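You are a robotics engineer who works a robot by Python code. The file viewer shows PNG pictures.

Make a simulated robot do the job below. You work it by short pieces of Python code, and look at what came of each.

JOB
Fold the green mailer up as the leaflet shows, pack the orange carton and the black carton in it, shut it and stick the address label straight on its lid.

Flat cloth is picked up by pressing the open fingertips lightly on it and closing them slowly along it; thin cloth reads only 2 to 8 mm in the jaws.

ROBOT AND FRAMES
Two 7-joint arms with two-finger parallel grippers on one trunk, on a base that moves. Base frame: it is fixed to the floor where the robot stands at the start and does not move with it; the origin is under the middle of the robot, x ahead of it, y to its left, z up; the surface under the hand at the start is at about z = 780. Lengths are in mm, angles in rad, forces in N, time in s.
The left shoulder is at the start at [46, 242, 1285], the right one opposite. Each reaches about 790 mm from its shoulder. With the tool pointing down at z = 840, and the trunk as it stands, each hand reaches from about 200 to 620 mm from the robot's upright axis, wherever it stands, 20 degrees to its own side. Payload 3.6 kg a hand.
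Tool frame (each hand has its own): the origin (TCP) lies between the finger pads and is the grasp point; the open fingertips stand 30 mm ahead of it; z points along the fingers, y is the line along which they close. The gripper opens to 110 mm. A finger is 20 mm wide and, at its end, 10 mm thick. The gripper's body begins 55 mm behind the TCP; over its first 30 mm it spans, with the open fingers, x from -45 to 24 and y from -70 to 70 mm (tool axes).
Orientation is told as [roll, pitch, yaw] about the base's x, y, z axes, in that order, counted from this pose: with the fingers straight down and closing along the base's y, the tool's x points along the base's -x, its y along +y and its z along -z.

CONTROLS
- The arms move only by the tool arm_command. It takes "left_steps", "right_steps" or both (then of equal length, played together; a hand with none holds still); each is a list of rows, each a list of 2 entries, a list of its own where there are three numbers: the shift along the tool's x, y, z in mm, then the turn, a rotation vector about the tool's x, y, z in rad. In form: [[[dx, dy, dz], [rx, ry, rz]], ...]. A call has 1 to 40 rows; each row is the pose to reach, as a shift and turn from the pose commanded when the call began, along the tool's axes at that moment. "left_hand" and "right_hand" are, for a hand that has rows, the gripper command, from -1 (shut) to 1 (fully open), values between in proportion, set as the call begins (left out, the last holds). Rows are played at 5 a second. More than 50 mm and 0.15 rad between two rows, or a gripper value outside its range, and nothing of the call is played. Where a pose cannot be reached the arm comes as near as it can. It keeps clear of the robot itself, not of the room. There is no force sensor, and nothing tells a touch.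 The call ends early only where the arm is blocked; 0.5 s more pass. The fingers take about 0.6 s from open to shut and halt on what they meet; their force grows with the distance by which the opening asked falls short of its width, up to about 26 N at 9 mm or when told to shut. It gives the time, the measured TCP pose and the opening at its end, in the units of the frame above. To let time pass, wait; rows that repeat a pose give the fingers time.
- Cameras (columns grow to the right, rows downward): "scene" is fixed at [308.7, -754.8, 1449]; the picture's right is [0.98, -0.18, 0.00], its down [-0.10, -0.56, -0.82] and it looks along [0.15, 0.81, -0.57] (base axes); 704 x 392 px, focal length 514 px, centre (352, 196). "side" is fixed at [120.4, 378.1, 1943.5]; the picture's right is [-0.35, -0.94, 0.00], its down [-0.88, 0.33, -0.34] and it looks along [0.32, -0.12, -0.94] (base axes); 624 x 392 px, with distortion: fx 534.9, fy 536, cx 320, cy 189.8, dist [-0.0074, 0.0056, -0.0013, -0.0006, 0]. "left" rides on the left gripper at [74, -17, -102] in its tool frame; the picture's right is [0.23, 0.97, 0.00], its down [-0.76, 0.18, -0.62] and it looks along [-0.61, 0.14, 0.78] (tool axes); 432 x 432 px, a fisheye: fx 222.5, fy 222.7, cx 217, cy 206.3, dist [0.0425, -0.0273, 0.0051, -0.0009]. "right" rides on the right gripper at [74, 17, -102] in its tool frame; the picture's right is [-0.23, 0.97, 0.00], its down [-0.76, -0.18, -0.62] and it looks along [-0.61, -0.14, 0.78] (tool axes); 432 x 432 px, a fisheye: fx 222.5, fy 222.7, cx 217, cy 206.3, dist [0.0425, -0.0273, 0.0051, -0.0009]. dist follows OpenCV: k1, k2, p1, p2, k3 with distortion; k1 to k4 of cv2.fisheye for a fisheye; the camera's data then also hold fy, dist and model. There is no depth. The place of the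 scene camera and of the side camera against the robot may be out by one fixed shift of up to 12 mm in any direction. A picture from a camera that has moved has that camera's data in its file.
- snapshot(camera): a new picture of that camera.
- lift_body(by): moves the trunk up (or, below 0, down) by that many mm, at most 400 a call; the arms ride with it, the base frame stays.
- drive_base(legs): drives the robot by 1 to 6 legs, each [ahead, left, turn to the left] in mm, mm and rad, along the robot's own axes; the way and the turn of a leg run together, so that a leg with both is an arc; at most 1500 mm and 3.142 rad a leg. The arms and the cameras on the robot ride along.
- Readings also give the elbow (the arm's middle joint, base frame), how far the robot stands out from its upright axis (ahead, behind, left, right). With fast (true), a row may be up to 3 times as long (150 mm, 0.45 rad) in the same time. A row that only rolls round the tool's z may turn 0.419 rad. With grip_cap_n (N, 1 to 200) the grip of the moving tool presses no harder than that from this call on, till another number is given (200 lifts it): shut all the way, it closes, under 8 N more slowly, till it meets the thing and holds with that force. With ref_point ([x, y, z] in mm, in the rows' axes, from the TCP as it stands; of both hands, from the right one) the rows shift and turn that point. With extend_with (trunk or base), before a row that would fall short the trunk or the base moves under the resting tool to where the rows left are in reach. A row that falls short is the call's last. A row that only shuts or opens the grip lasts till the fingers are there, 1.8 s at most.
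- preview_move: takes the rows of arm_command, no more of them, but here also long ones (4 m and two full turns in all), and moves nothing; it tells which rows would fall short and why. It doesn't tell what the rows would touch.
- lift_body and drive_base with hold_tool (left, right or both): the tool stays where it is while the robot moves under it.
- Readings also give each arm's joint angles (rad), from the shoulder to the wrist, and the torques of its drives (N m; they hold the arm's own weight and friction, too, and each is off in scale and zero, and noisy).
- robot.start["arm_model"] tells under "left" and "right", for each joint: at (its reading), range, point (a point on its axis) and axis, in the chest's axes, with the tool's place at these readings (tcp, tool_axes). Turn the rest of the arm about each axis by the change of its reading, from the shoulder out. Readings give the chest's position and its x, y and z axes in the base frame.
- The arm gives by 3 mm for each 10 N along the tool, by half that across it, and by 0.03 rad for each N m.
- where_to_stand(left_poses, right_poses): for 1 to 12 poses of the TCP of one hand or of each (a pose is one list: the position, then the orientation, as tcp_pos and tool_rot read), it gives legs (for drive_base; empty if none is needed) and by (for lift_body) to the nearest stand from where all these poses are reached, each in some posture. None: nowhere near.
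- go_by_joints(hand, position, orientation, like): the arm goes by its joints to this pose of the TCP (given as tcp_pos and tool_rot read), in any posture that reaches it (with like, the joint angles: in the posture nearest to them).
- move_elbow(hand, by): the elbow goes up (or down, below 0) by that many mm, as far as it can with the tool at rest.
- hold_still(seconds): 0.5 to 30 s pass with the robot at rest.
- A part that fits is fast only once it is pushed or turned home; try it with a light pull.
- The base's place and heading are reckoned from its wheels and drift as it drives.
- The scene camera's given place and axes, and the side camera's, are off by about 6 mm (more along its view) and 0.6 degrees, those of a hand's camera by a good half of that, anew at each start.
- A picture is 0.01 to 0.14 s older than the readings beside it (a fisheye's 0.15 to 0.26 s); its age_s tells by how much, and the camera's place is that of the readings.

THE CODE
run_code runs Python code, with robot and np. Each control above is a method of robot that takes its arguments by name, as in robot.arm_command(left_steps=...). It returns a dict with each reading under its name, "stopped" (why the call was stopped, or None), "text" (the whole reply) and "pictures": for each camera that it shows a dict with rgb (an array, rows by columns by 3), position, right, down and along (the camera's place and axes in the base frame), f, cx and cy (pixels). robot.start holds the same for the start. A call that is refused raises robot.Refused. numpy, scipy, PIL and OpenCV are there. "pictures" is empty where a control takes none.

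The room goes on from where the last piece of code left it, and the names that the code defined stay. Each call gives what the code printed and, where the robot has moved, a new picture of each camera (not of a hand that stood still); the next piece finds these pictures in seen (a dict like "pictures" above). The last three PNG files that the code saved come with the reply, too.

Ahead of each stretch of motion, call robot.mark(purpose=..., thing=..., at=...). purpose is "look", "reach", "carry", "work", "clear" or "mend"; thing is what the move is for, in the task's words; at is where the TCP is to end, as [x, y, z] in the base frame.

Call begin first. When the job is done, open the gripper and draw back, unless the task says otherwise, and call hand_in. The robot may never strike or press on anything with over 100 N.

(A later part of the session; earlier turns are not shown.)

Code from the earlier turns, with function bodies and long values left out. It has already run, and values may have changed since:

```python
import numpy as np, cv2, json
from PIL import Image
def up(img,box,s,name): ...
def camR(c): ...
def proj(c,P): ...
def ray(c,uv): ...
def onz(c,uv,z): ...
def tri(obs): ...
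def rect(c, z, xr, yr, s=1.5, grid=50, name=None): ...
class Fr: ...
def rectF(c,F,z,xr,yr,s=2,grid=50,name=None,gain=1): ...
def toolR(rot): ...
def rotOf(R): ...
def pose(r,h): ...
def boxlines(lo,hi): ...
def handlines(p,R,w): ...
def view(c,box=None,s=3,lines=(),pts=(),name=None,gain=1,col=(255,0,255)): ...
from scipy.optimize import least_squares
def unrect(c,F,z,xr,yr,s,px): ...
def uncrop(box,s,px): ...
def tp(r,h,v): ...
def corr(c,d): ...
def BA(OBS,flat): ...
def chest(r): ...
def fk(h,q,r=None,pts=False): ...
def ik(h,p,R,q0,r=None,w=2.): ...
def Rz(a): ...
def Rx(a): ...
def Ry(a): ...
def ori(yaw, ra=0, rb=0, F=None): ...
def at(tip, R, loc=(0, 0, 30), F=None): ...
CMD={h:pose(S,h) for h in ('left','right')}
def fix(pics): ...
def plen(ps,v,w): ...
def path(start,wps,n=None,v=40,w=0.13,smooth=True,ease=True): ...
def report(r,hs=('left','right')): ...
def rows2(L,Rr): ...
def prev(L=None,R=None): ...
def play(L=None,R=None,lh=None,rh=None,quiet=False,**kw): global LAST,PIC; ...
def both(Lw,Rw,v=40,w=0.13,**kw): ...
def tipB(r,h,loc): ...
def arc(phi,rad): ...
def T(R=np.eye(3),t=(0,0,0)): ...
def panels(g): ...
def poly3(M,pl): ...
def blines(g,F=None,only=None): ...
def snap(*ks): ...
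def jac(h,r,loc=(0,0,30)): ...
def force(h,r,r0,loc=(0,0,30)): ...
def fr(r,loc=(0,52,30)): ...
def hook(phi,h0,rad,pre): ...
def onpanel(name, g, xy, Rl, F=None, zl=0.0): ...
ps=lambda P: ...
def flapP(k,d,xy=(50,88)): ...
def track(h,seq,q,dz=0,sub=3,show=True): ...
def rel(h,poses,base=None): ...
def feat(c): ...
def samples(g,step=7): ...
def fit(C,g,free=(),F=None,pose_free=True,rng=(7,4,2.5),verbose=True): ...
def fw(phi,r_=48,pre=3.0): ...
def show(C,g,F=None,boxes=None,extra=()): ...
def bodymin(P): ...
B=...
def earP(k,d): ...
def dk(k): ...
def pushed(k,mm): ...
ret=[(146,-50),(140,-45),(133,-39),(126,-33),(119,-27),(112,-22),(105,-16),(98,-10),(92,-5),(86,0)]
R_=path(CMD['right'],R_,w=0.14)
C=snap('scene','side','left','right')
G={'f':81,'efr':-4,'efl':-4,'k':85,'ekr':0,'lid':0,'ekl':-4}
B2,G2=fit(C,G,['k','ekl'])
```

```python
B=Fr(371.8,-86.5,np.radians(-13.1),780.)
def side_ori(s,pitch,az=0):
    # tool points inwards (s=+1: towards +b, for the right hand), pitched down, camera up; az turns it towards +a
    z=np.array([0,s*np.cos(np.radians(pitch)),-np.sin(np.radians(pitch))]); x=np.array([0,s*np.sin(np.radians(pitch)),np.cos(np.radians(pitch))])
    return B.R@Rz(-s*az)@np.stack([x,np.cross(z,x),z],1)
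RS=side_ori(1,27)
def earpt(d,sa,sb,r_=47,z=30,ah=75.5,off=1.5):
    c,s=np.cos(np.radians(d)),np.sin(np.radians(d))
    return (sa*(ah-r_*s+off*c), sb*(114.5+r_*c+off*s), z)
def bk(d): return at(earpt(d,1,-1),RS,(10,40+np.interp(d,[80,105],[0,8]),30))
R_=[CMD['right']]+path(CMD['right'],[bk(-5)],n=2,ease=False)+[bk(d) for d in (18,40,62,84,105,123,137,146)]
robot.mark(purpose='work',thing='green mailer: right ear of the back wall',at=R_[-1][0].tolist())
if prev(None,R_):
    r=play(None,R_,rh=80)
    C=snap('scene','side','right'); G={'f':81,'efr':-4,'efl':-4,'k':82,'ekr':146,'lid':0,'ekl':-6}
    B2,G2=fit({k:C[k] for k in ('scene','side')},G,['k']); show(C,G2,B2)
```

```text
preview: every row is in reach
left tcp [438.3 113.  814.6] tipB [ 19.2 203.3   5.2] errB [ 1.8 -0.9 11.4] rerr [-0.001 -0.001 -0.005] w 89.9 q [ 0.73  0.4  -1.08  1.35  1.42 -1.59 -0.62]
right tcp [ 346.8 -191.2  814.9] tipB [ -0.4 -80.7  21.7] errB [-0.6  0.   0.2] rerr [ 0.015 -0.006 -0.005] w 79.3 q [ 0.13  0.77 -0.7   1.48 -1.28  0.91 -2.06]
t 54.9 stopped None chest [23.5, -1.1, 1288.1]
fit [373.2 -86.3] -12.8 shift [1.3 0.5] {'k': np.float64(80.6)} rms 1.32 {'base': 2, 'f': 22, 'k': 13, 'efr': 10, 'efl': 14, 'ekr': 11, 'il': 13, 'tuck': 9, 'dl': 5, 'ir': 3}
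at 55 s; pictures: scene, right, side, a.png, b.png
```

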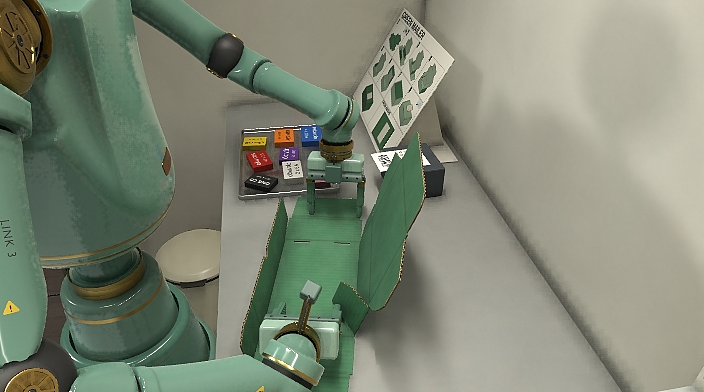

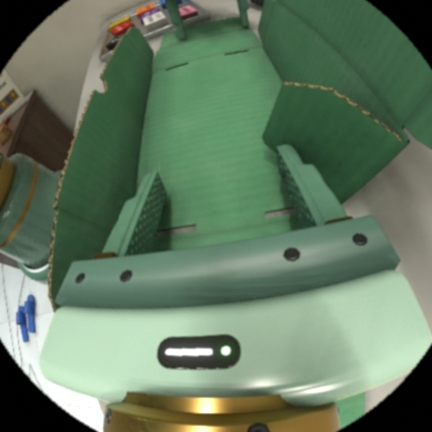

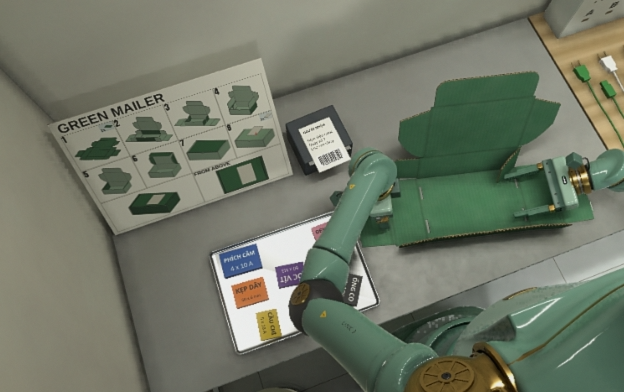

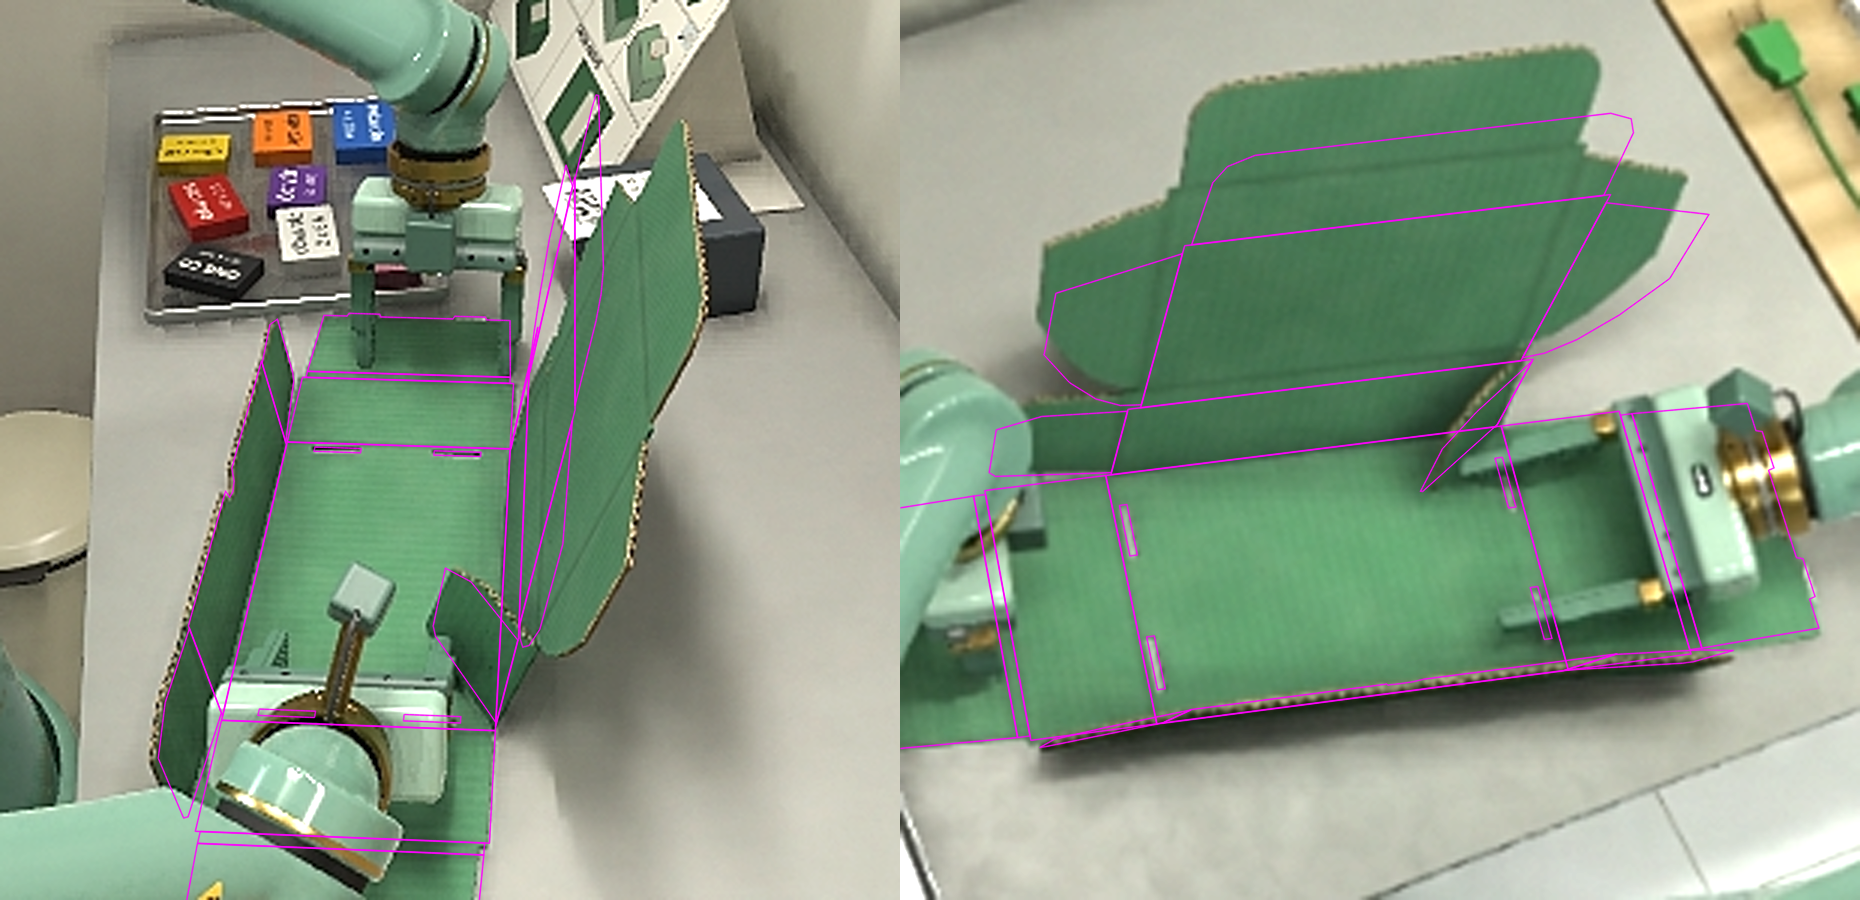

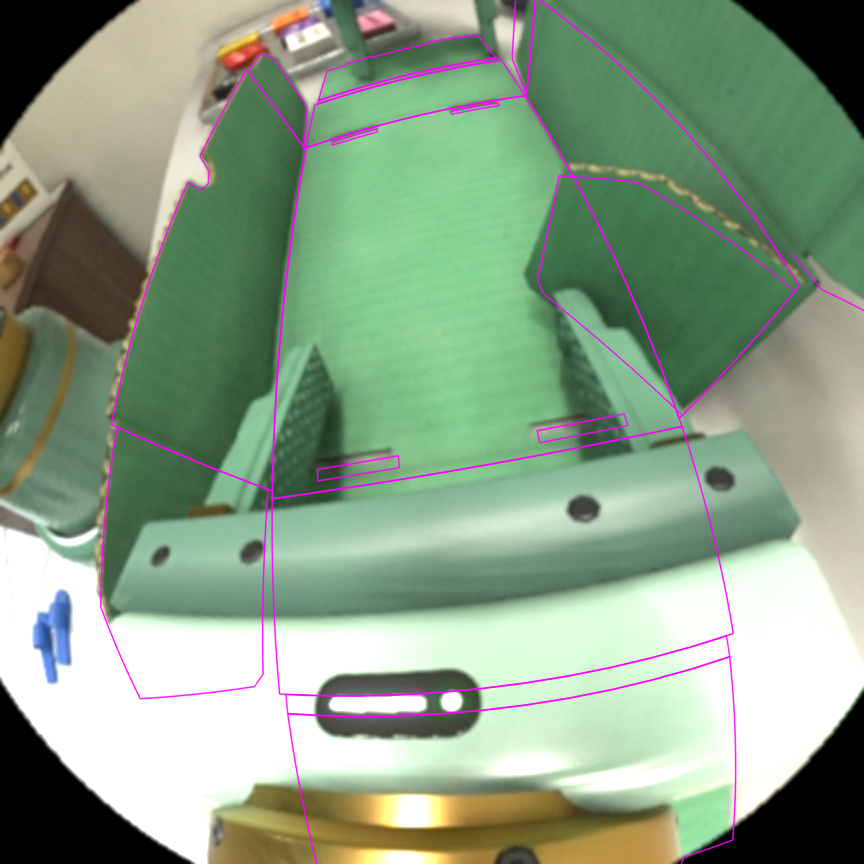

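```python
def pfit(obs,g,free,F=None,pose_free=False):
    F=F or B; x0=np.r_[F.o[:2],F.h*200,[g.get(k,0.) for k in free]]
    def un(x): gg=dict(g); gg.update(zip(free,x[3:])); return Fr(x[0],x[1],x[2]/200,780.),gg
    def res(x):
        FF,gg=un(x); P=panels(gg)
        return np.concatenate([proj(c,FF.w((P[n][0]@[*xy,0,1][:4] if len(xy)==2 else P[n][0]@[*xy,1])[:3]))-uv for c,n,xy,uv in obs]+[(x-x0)*np.r_[[0.1 if pose_free else 30]*3,[0.01]*len(free)]])
    s=least_squares(res,x0); FF,gg=un(s.x); print(FF.o[:2].round(1),round(np.degrees(FF.h),2),{k:round(float(gg[k]),1) for k in free},s.fun[:2*len(obs)].round(1)); return FF,gg
ub=lambda px,o=0:(np.array(px,float)-[o,0]+.5)/2-.5
usc=lambda px:uncrop(np.array([190,92]),3,px)
usd=lambda px:uncrop(np.array([364,60]),4,(px[0]-900,px[1]))
c=C['right']
_=pfit([(c,'ekr',(71,53.5),ub((570,167))),(c,'ekr',(71,7),ub((527,274))),(c,'ekr',(0,68.5),ub((810,283))),(C['scene'],'tuck',(59,97),usc((684,124))),(C['side'],'dr',(61,120),usd((1687,178))),(C['side'],'dl',(61,-120),usd((1046,243)))],G,['k','ekr','lid'])
C=snap('scene','side'); _=fit(C,_[1],['k','lid'],pose_free=False); show(C,_[1])
```

```text
[371.8 -86.5] -13.1 {'k': 74.2, 'ekr': 143.0, 'lid': -5.8} [-0.3  1.1  2.1  1.7 -0.   6.7 -0.1 -1.5 -0.  -2.  -0.5  0.2]
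fit [371.8 -86.5] -13.1 shift [ 0. -0.] {'k': np.float64(69.3), 'lid': np.float64(2.2)} rms 0.92 {'base': 2, 'f': 22, 'k': 14, 'efr': 12, 'efl': 13, 'ekr': 13, 'il': 14, 'lid': 2, 'tuck': 35, 'dl': 13, 'dr': 21, 'ekl': 1, 'sl': 1, 'sr': 3, 'ir': 5}
at 55 s; pictures: a.png
```

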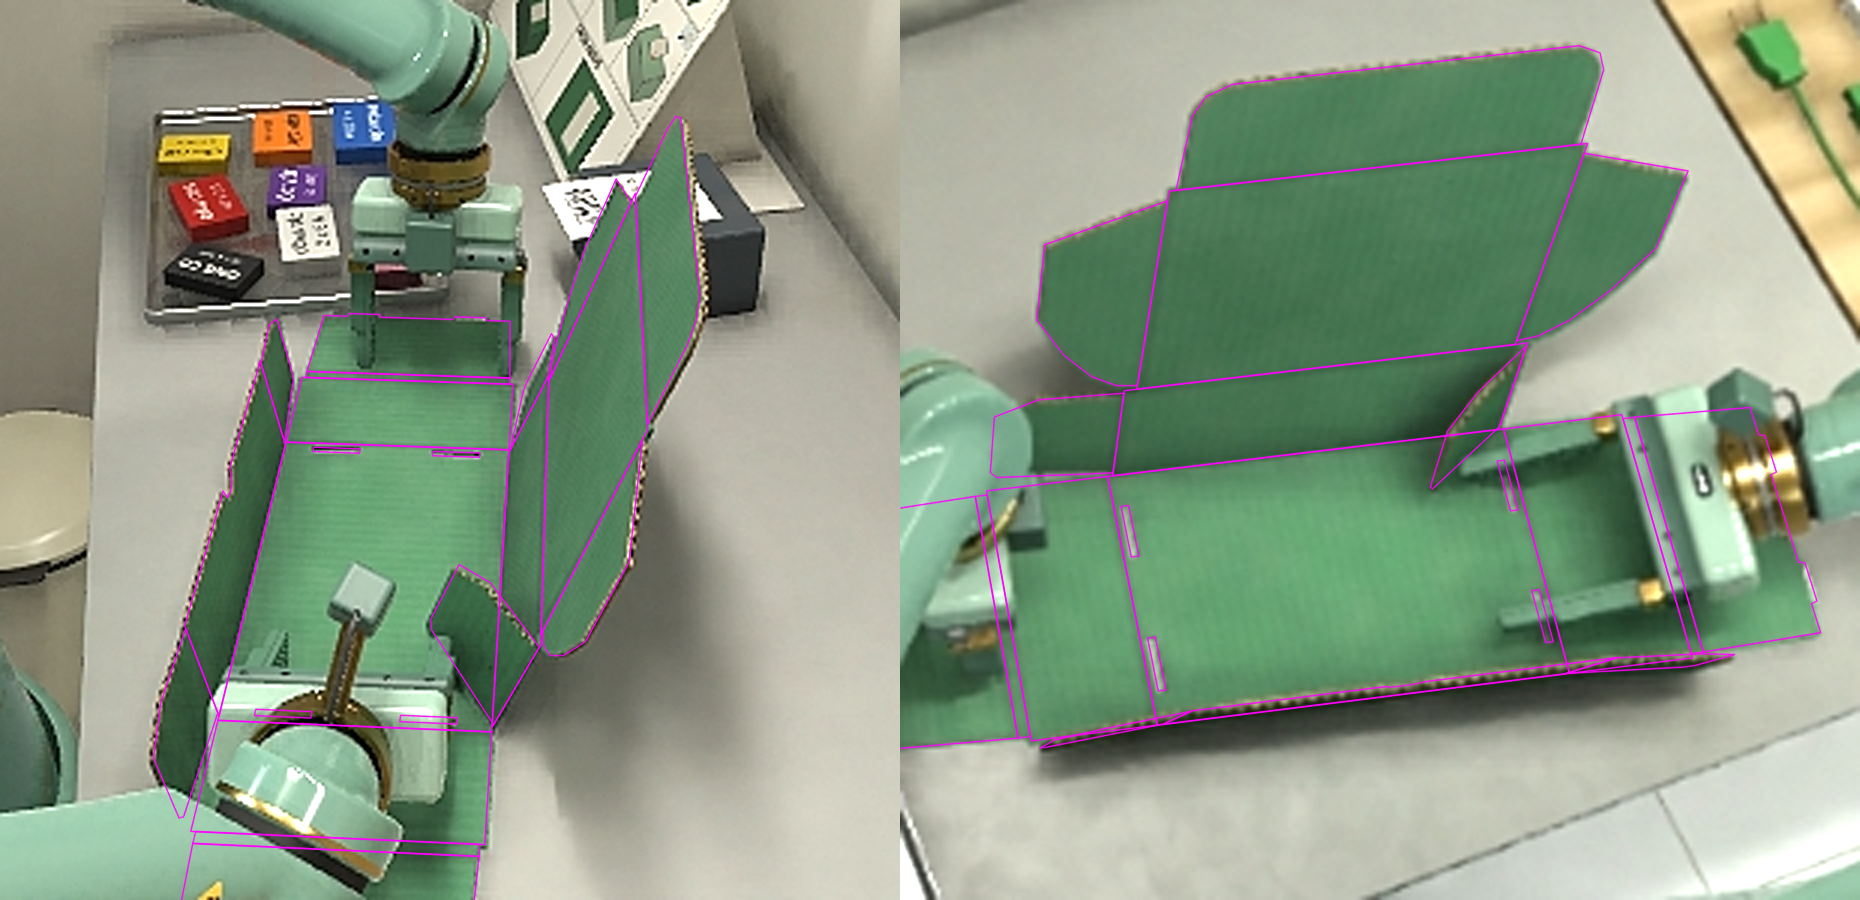

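```python
R_=[bk(151),bk(151),bk(130),bk(106),bk(84)]
R_+=path(R_[-1],[at((2,-165,32),RS)],n=2,ease=False)
robot.mark(purpose='clear',thing='green mailer: right ear of the back wall',at=R_[-1][0].tolist())
r=play(None,R_)
C=snap('scene','side','right'); G={'f':81,'efr':-4,'efl':-4,'k':82,'ekr':84,'lid':0,'ekl':-6}
B2,G2=fit({k:C[k] for k in ('scene','side')},G,['k'],rng=(14,8,4,2.5),pose_free=False); show(C,G2,B2)
```

```text
left tcp [438.3 113.  814.6] tipB [ 19.2 203.3   5.2] errB [ 1.8 -0.9 11.4] rerr [-0.003 -0.001 -0.004] w 89.9 q [ 0.73  0.4  -1.08  1.35  1.42 -1.59 -0.62]
right tcp [ 328.6 -273.7  825.3] tipB [   0.5 -165.2   32.1] errB [-1.6 -0.4 -0.3] rerr [ 0.015 -0.006 -0.004] w 79.4 q [ 0.04  0.91 -0.59  1.43 -1.16  1.08 -2.27]
t 57.4 stopped None chest [23.4, -1.2, 1288.1]
fit [371.8 -86.5] -13.1 shift [ 0. -0.] {'k': np.float64(80.2)} rms 1.47 {'base': 3, 'f': 21, 'k': 3, 'efr': 11, 'efl': 14, 'ekr': 5, 'il': 13, 'tuck': 13, 'dl': 1, 'sl': 1, 'sr': 2, 'ir': 4}
at 57 s; pictures: scene, right, side, a.png, b.png
```

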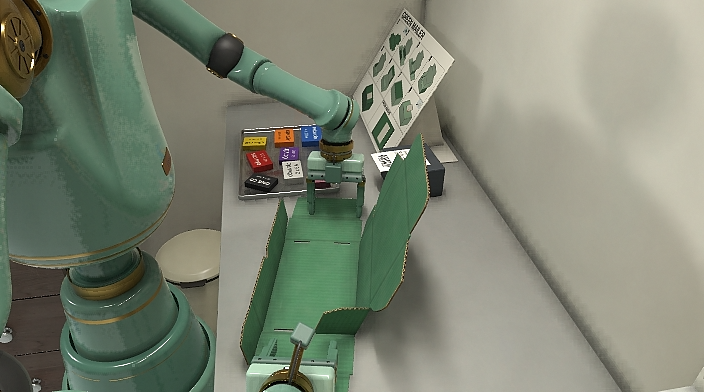

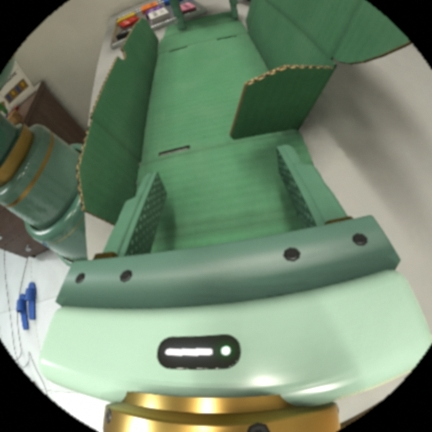

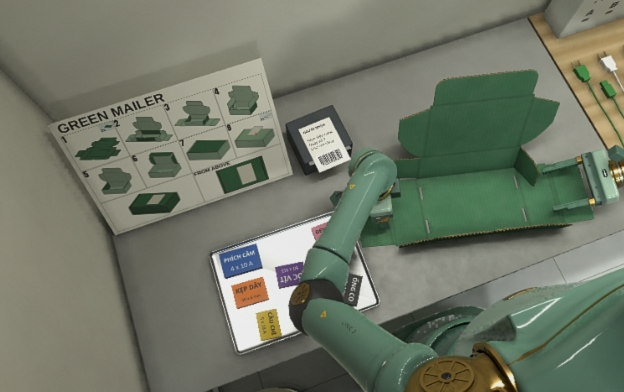

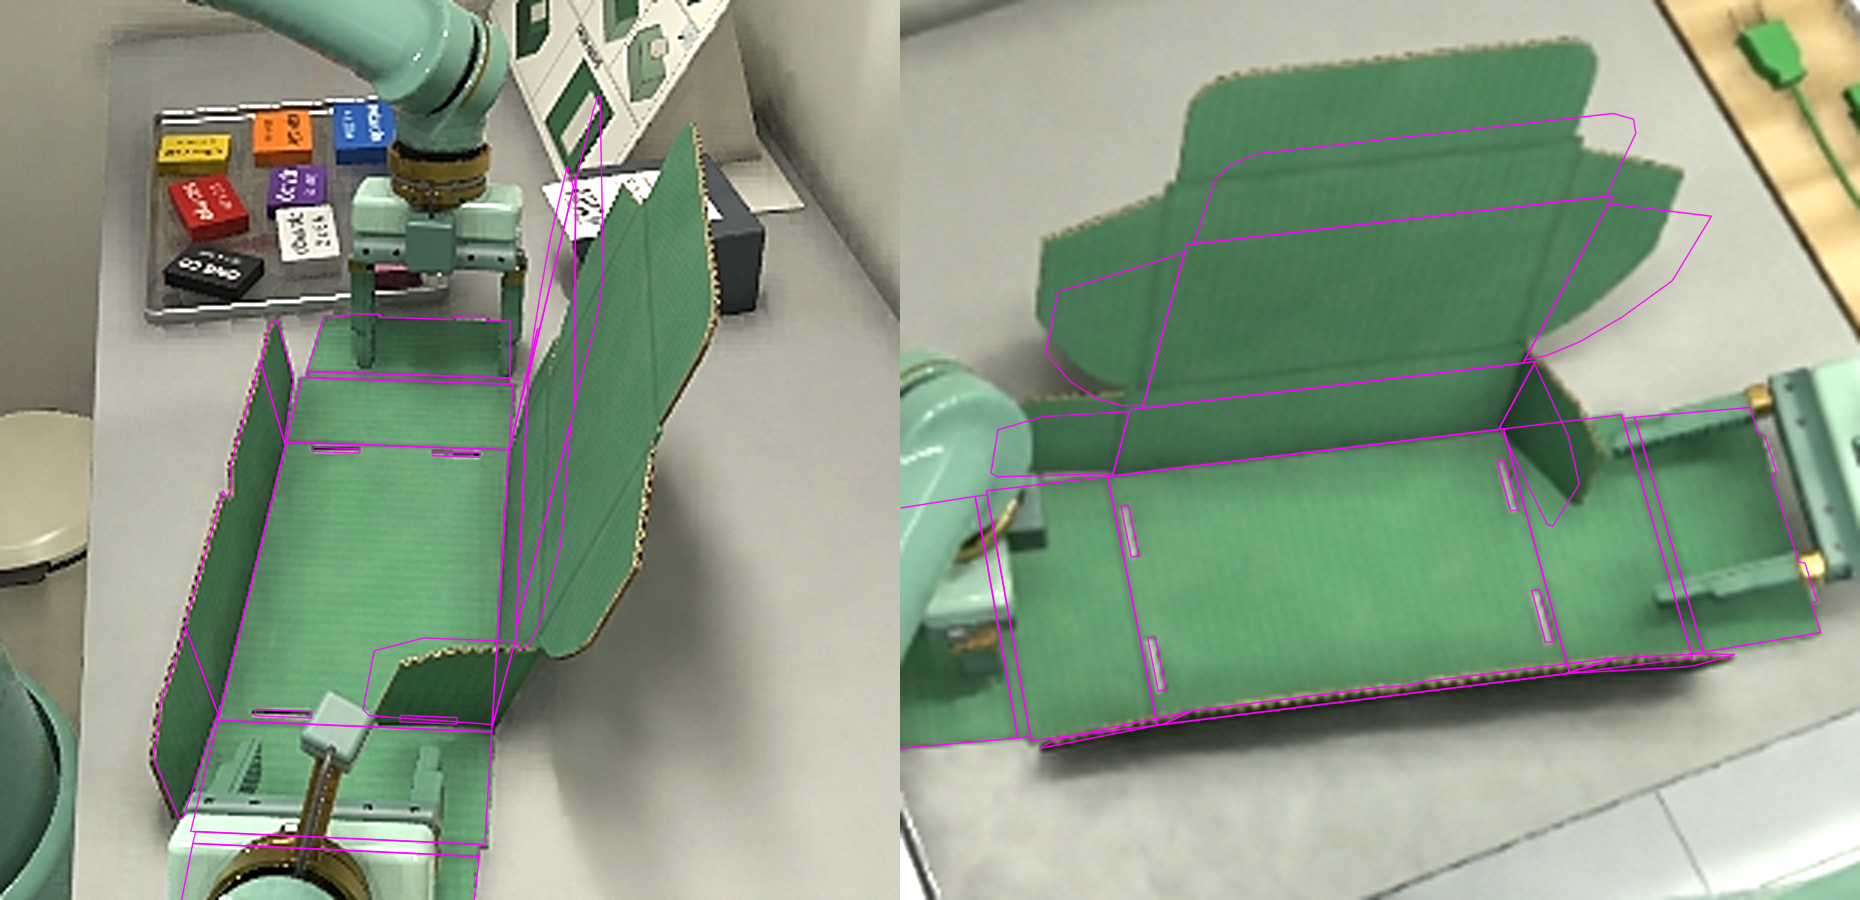

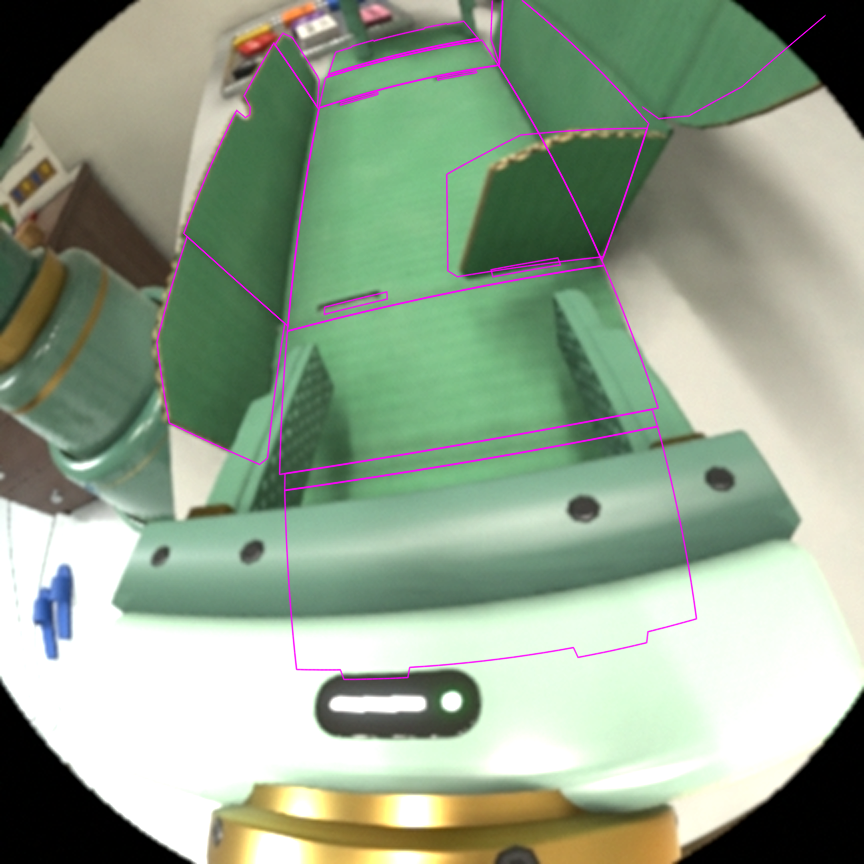

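```python
c=C['right']
_,G=pfit([(c,'ekr',(71,53.5),ub((492,168))),(c,'ekr',(71,7),ub((462,268))),(c,'ekr',(0,68.5),ub((668,136))),(C['scene'],'ekr',(71,53.5),usc((400,663))),(C['side'],'ekr',(71,53.5),usd((1604,462))),(C['side'],'ekr',(71,7),usd((1584,500))),(C['side'],'dr',(61,120),usd((1682,170))),(C['side'],'dl',(61,-120),usd((1043,240)))],G,['k','ekr','lid'])
show(C,G)
```

```text
[371.8 -86.5] -13.1 {'k': 71.1, 'ekr': 73.8, 'lid': -1.9} [-0.3 -0.8  0.6  2.6  2.  -1.5 -1.1 -1.4 -1.  -2.3 -1.7  1.8  0.9 -0.7  0.   0.2]
at 57 s; pictures: a.png, b.png
```

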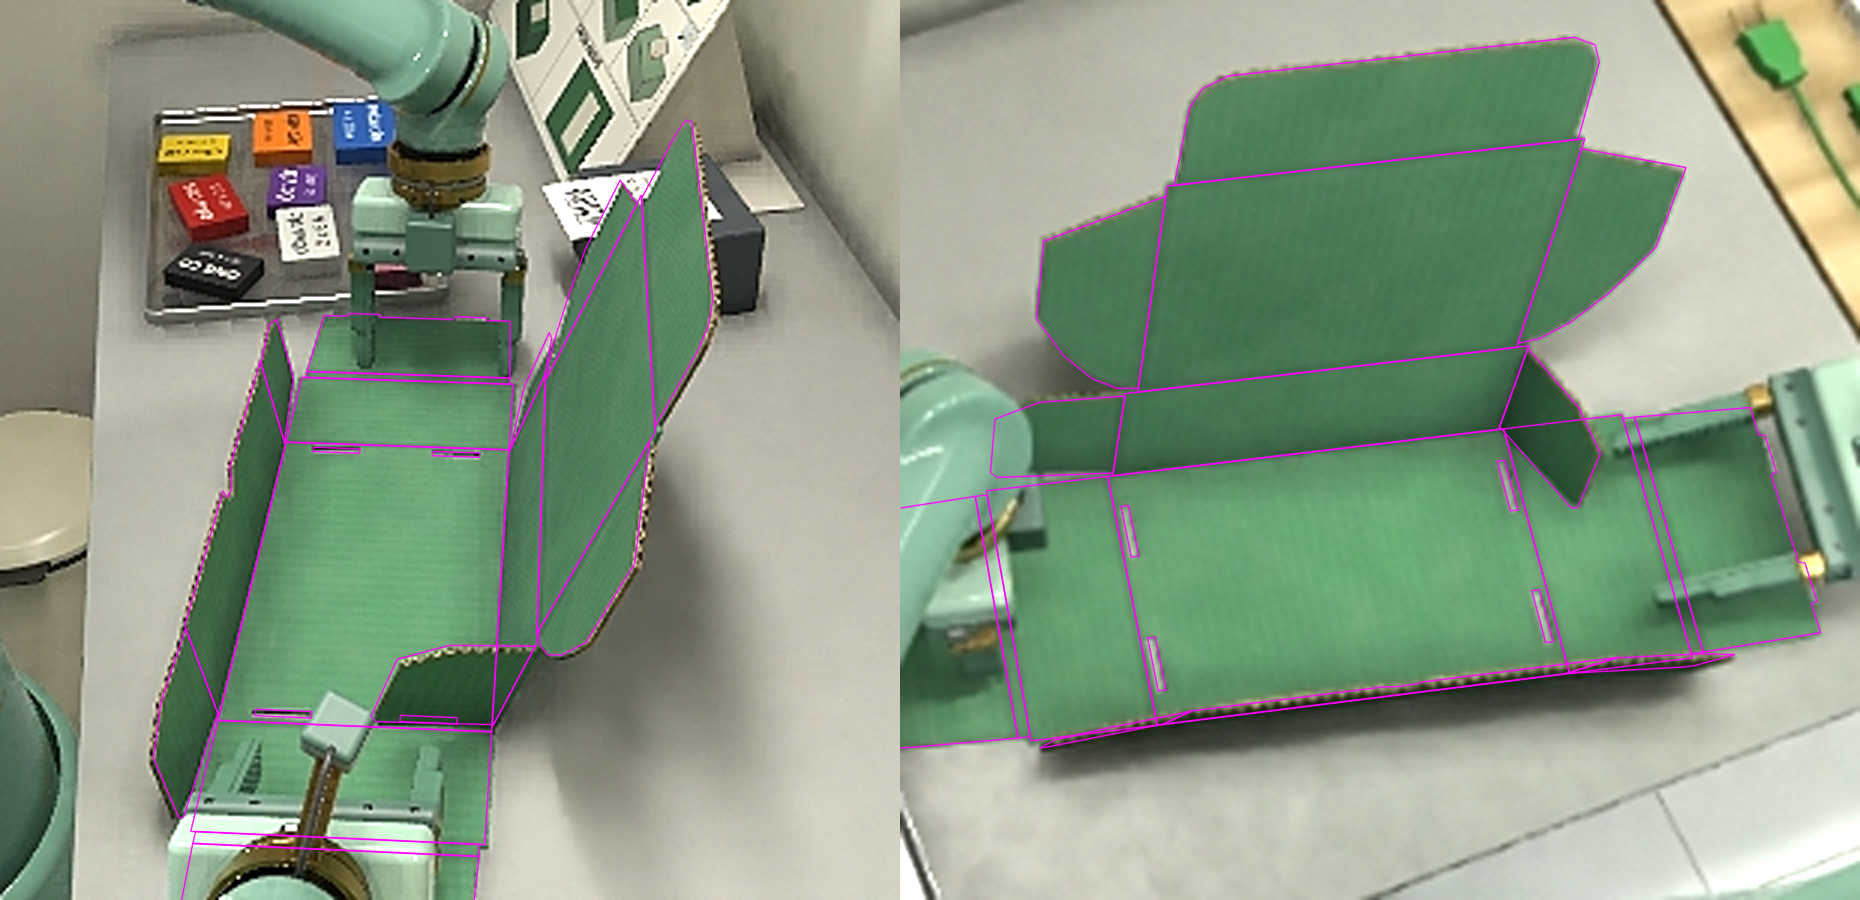

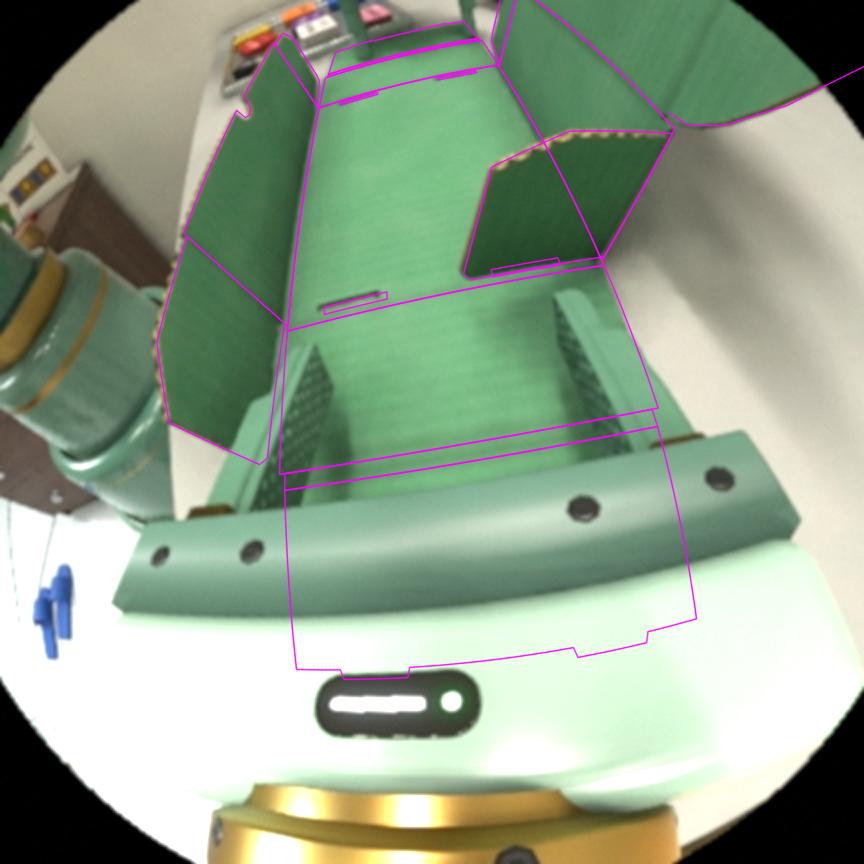

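```python
def fe(d,sb=-1,Rr=None,ah=76.5):
    Rr=RS if Rr is None else Rr; sy=np.sign((B.R.T@Rr[:,1])[0])
    return at(earpt(d,-1,sb,ah=ah),Rr,(10,sy*np.interp(d,[75,105],[8,-8]),30))
R_=path(CMD['right'],[at((-45,-203,36),RS),at((-92,-203,32),RS),at((-103,-176,25),RS)],v=34)
R_+=[fe(d) for d in (-5,18,40,62,84,105,123,138,149,156)]
robot.mark(purpose='work',thing='green mailer: right ear of the front wall',at=R_[-1][0].tolist())
if prev(None,R_):
    r=play(None,R_,rh=0)
    C=snap('scene','side','right'); G['efr']=152; show(C,G)
```

```text
preview: every row is in reach
left tcp [438.3 113.  814.6] tipB [ 19.2 203.3   5.2] errB [ 1.8 -0.9 11.4] rerr [-0.003 -0.001 -0.004] w 89.9 q [ 0.73  0.4  -1.08  1.35  1.42 -1.59 -0.62]
right tcp [ 301.4 -176.   814.6] tipB [-48.  -76.2  21.4] errB [-0.3  0.3 -0.1] rerr [ 0.014 -0.006 -0.009] w 0.2 q [ 0.    0.82 -0.7   1.62 -1.26  0.78 -2.04]
t 60.7 stopped None chest [23.5, -1.1, 1288.1]
at 61 s; pictures: scene, right, side, a.png, b.png
```

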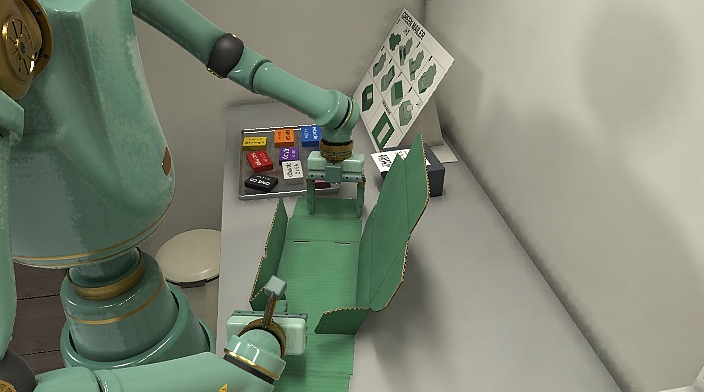

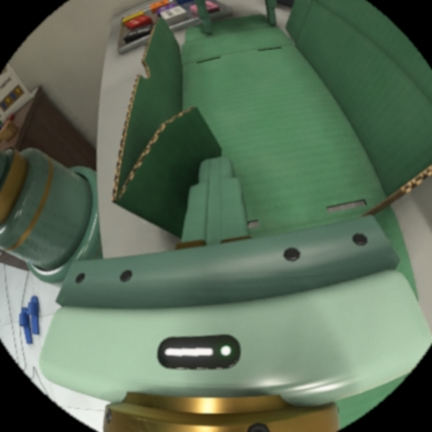

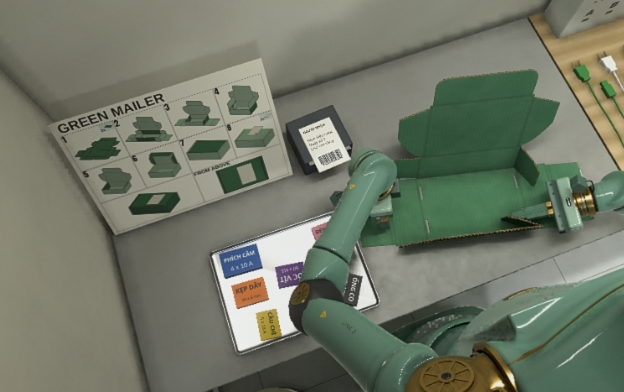

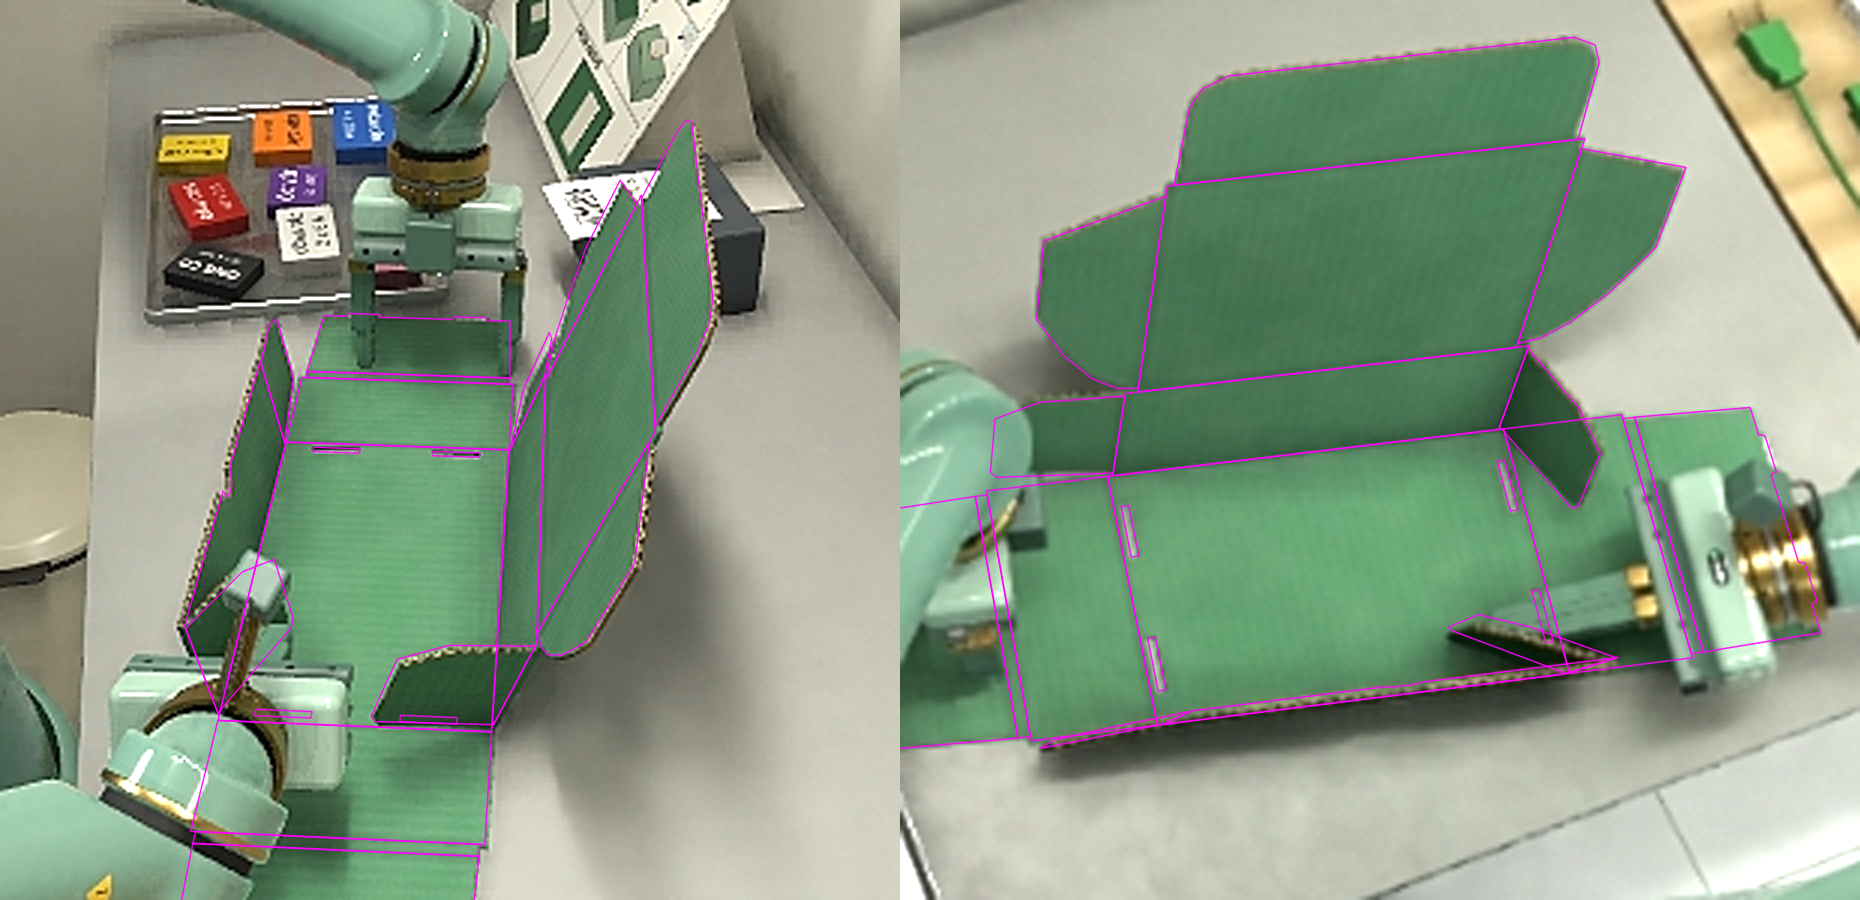

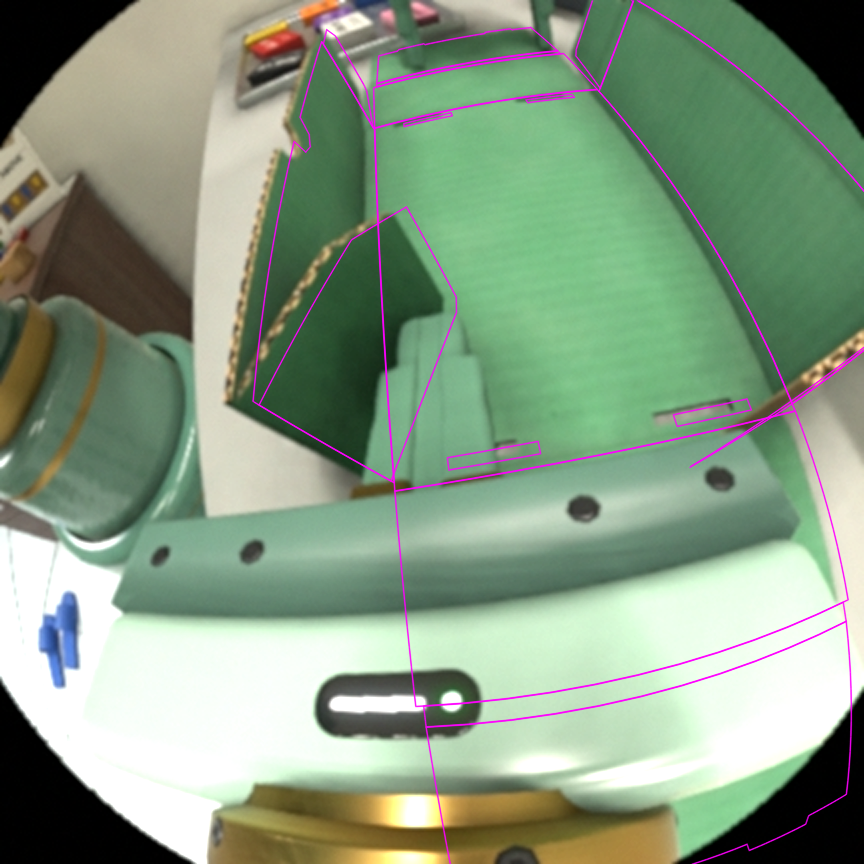

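```python
r=robot.hold_still(seconds=6); LAST=r
C=snap('scene','side','right'); Ch=C
im1=view(C['right'],(60,60,300,300),3.6,blines(G,only=['f','efr']),gain=1.4)
R_=[fe(d) for d in (135,110,88)]
R_+=path(R_[-1],[at((-28,-160,32),RS)],n=2,ease=False)
robot.mark(purpose='clear',thing='green mailer: right ear of the front wall',at=R_[-1][0].tolist())
r=play(None,R_+[R_[-1]])
C=snap('scene','side','right'); G['efr']=80; show(C,G); Image.fromarray(im1).save('c.png')
```

```text
left tcp [438.4 113.  814.6] tipB [ 19.3 203.3   5.2] errB [ 1.9 -0.9 11.4] rerr [-0.003 -0.001 -0.004] w 89.9 q [ 0.73  0.4  -1.08  1.35  1.42 -1.59 -0.62]
right tcp [ 301.  -260.8  823.4] tipB [ -29.3 -158.9   30.1] errB [-1.5  0.9 -2.2] rerr [ 0.013 -0.004 -0.005] w 0.2 q [-0.06  0.94 -0.57  1.53 -1.12  0.99 -2.26]
t 68.1 stopped None chest [23.4, -1.3, 1288.1]
at 68 s; pictures: scene, right, side, a.png, b.png, c.png
```

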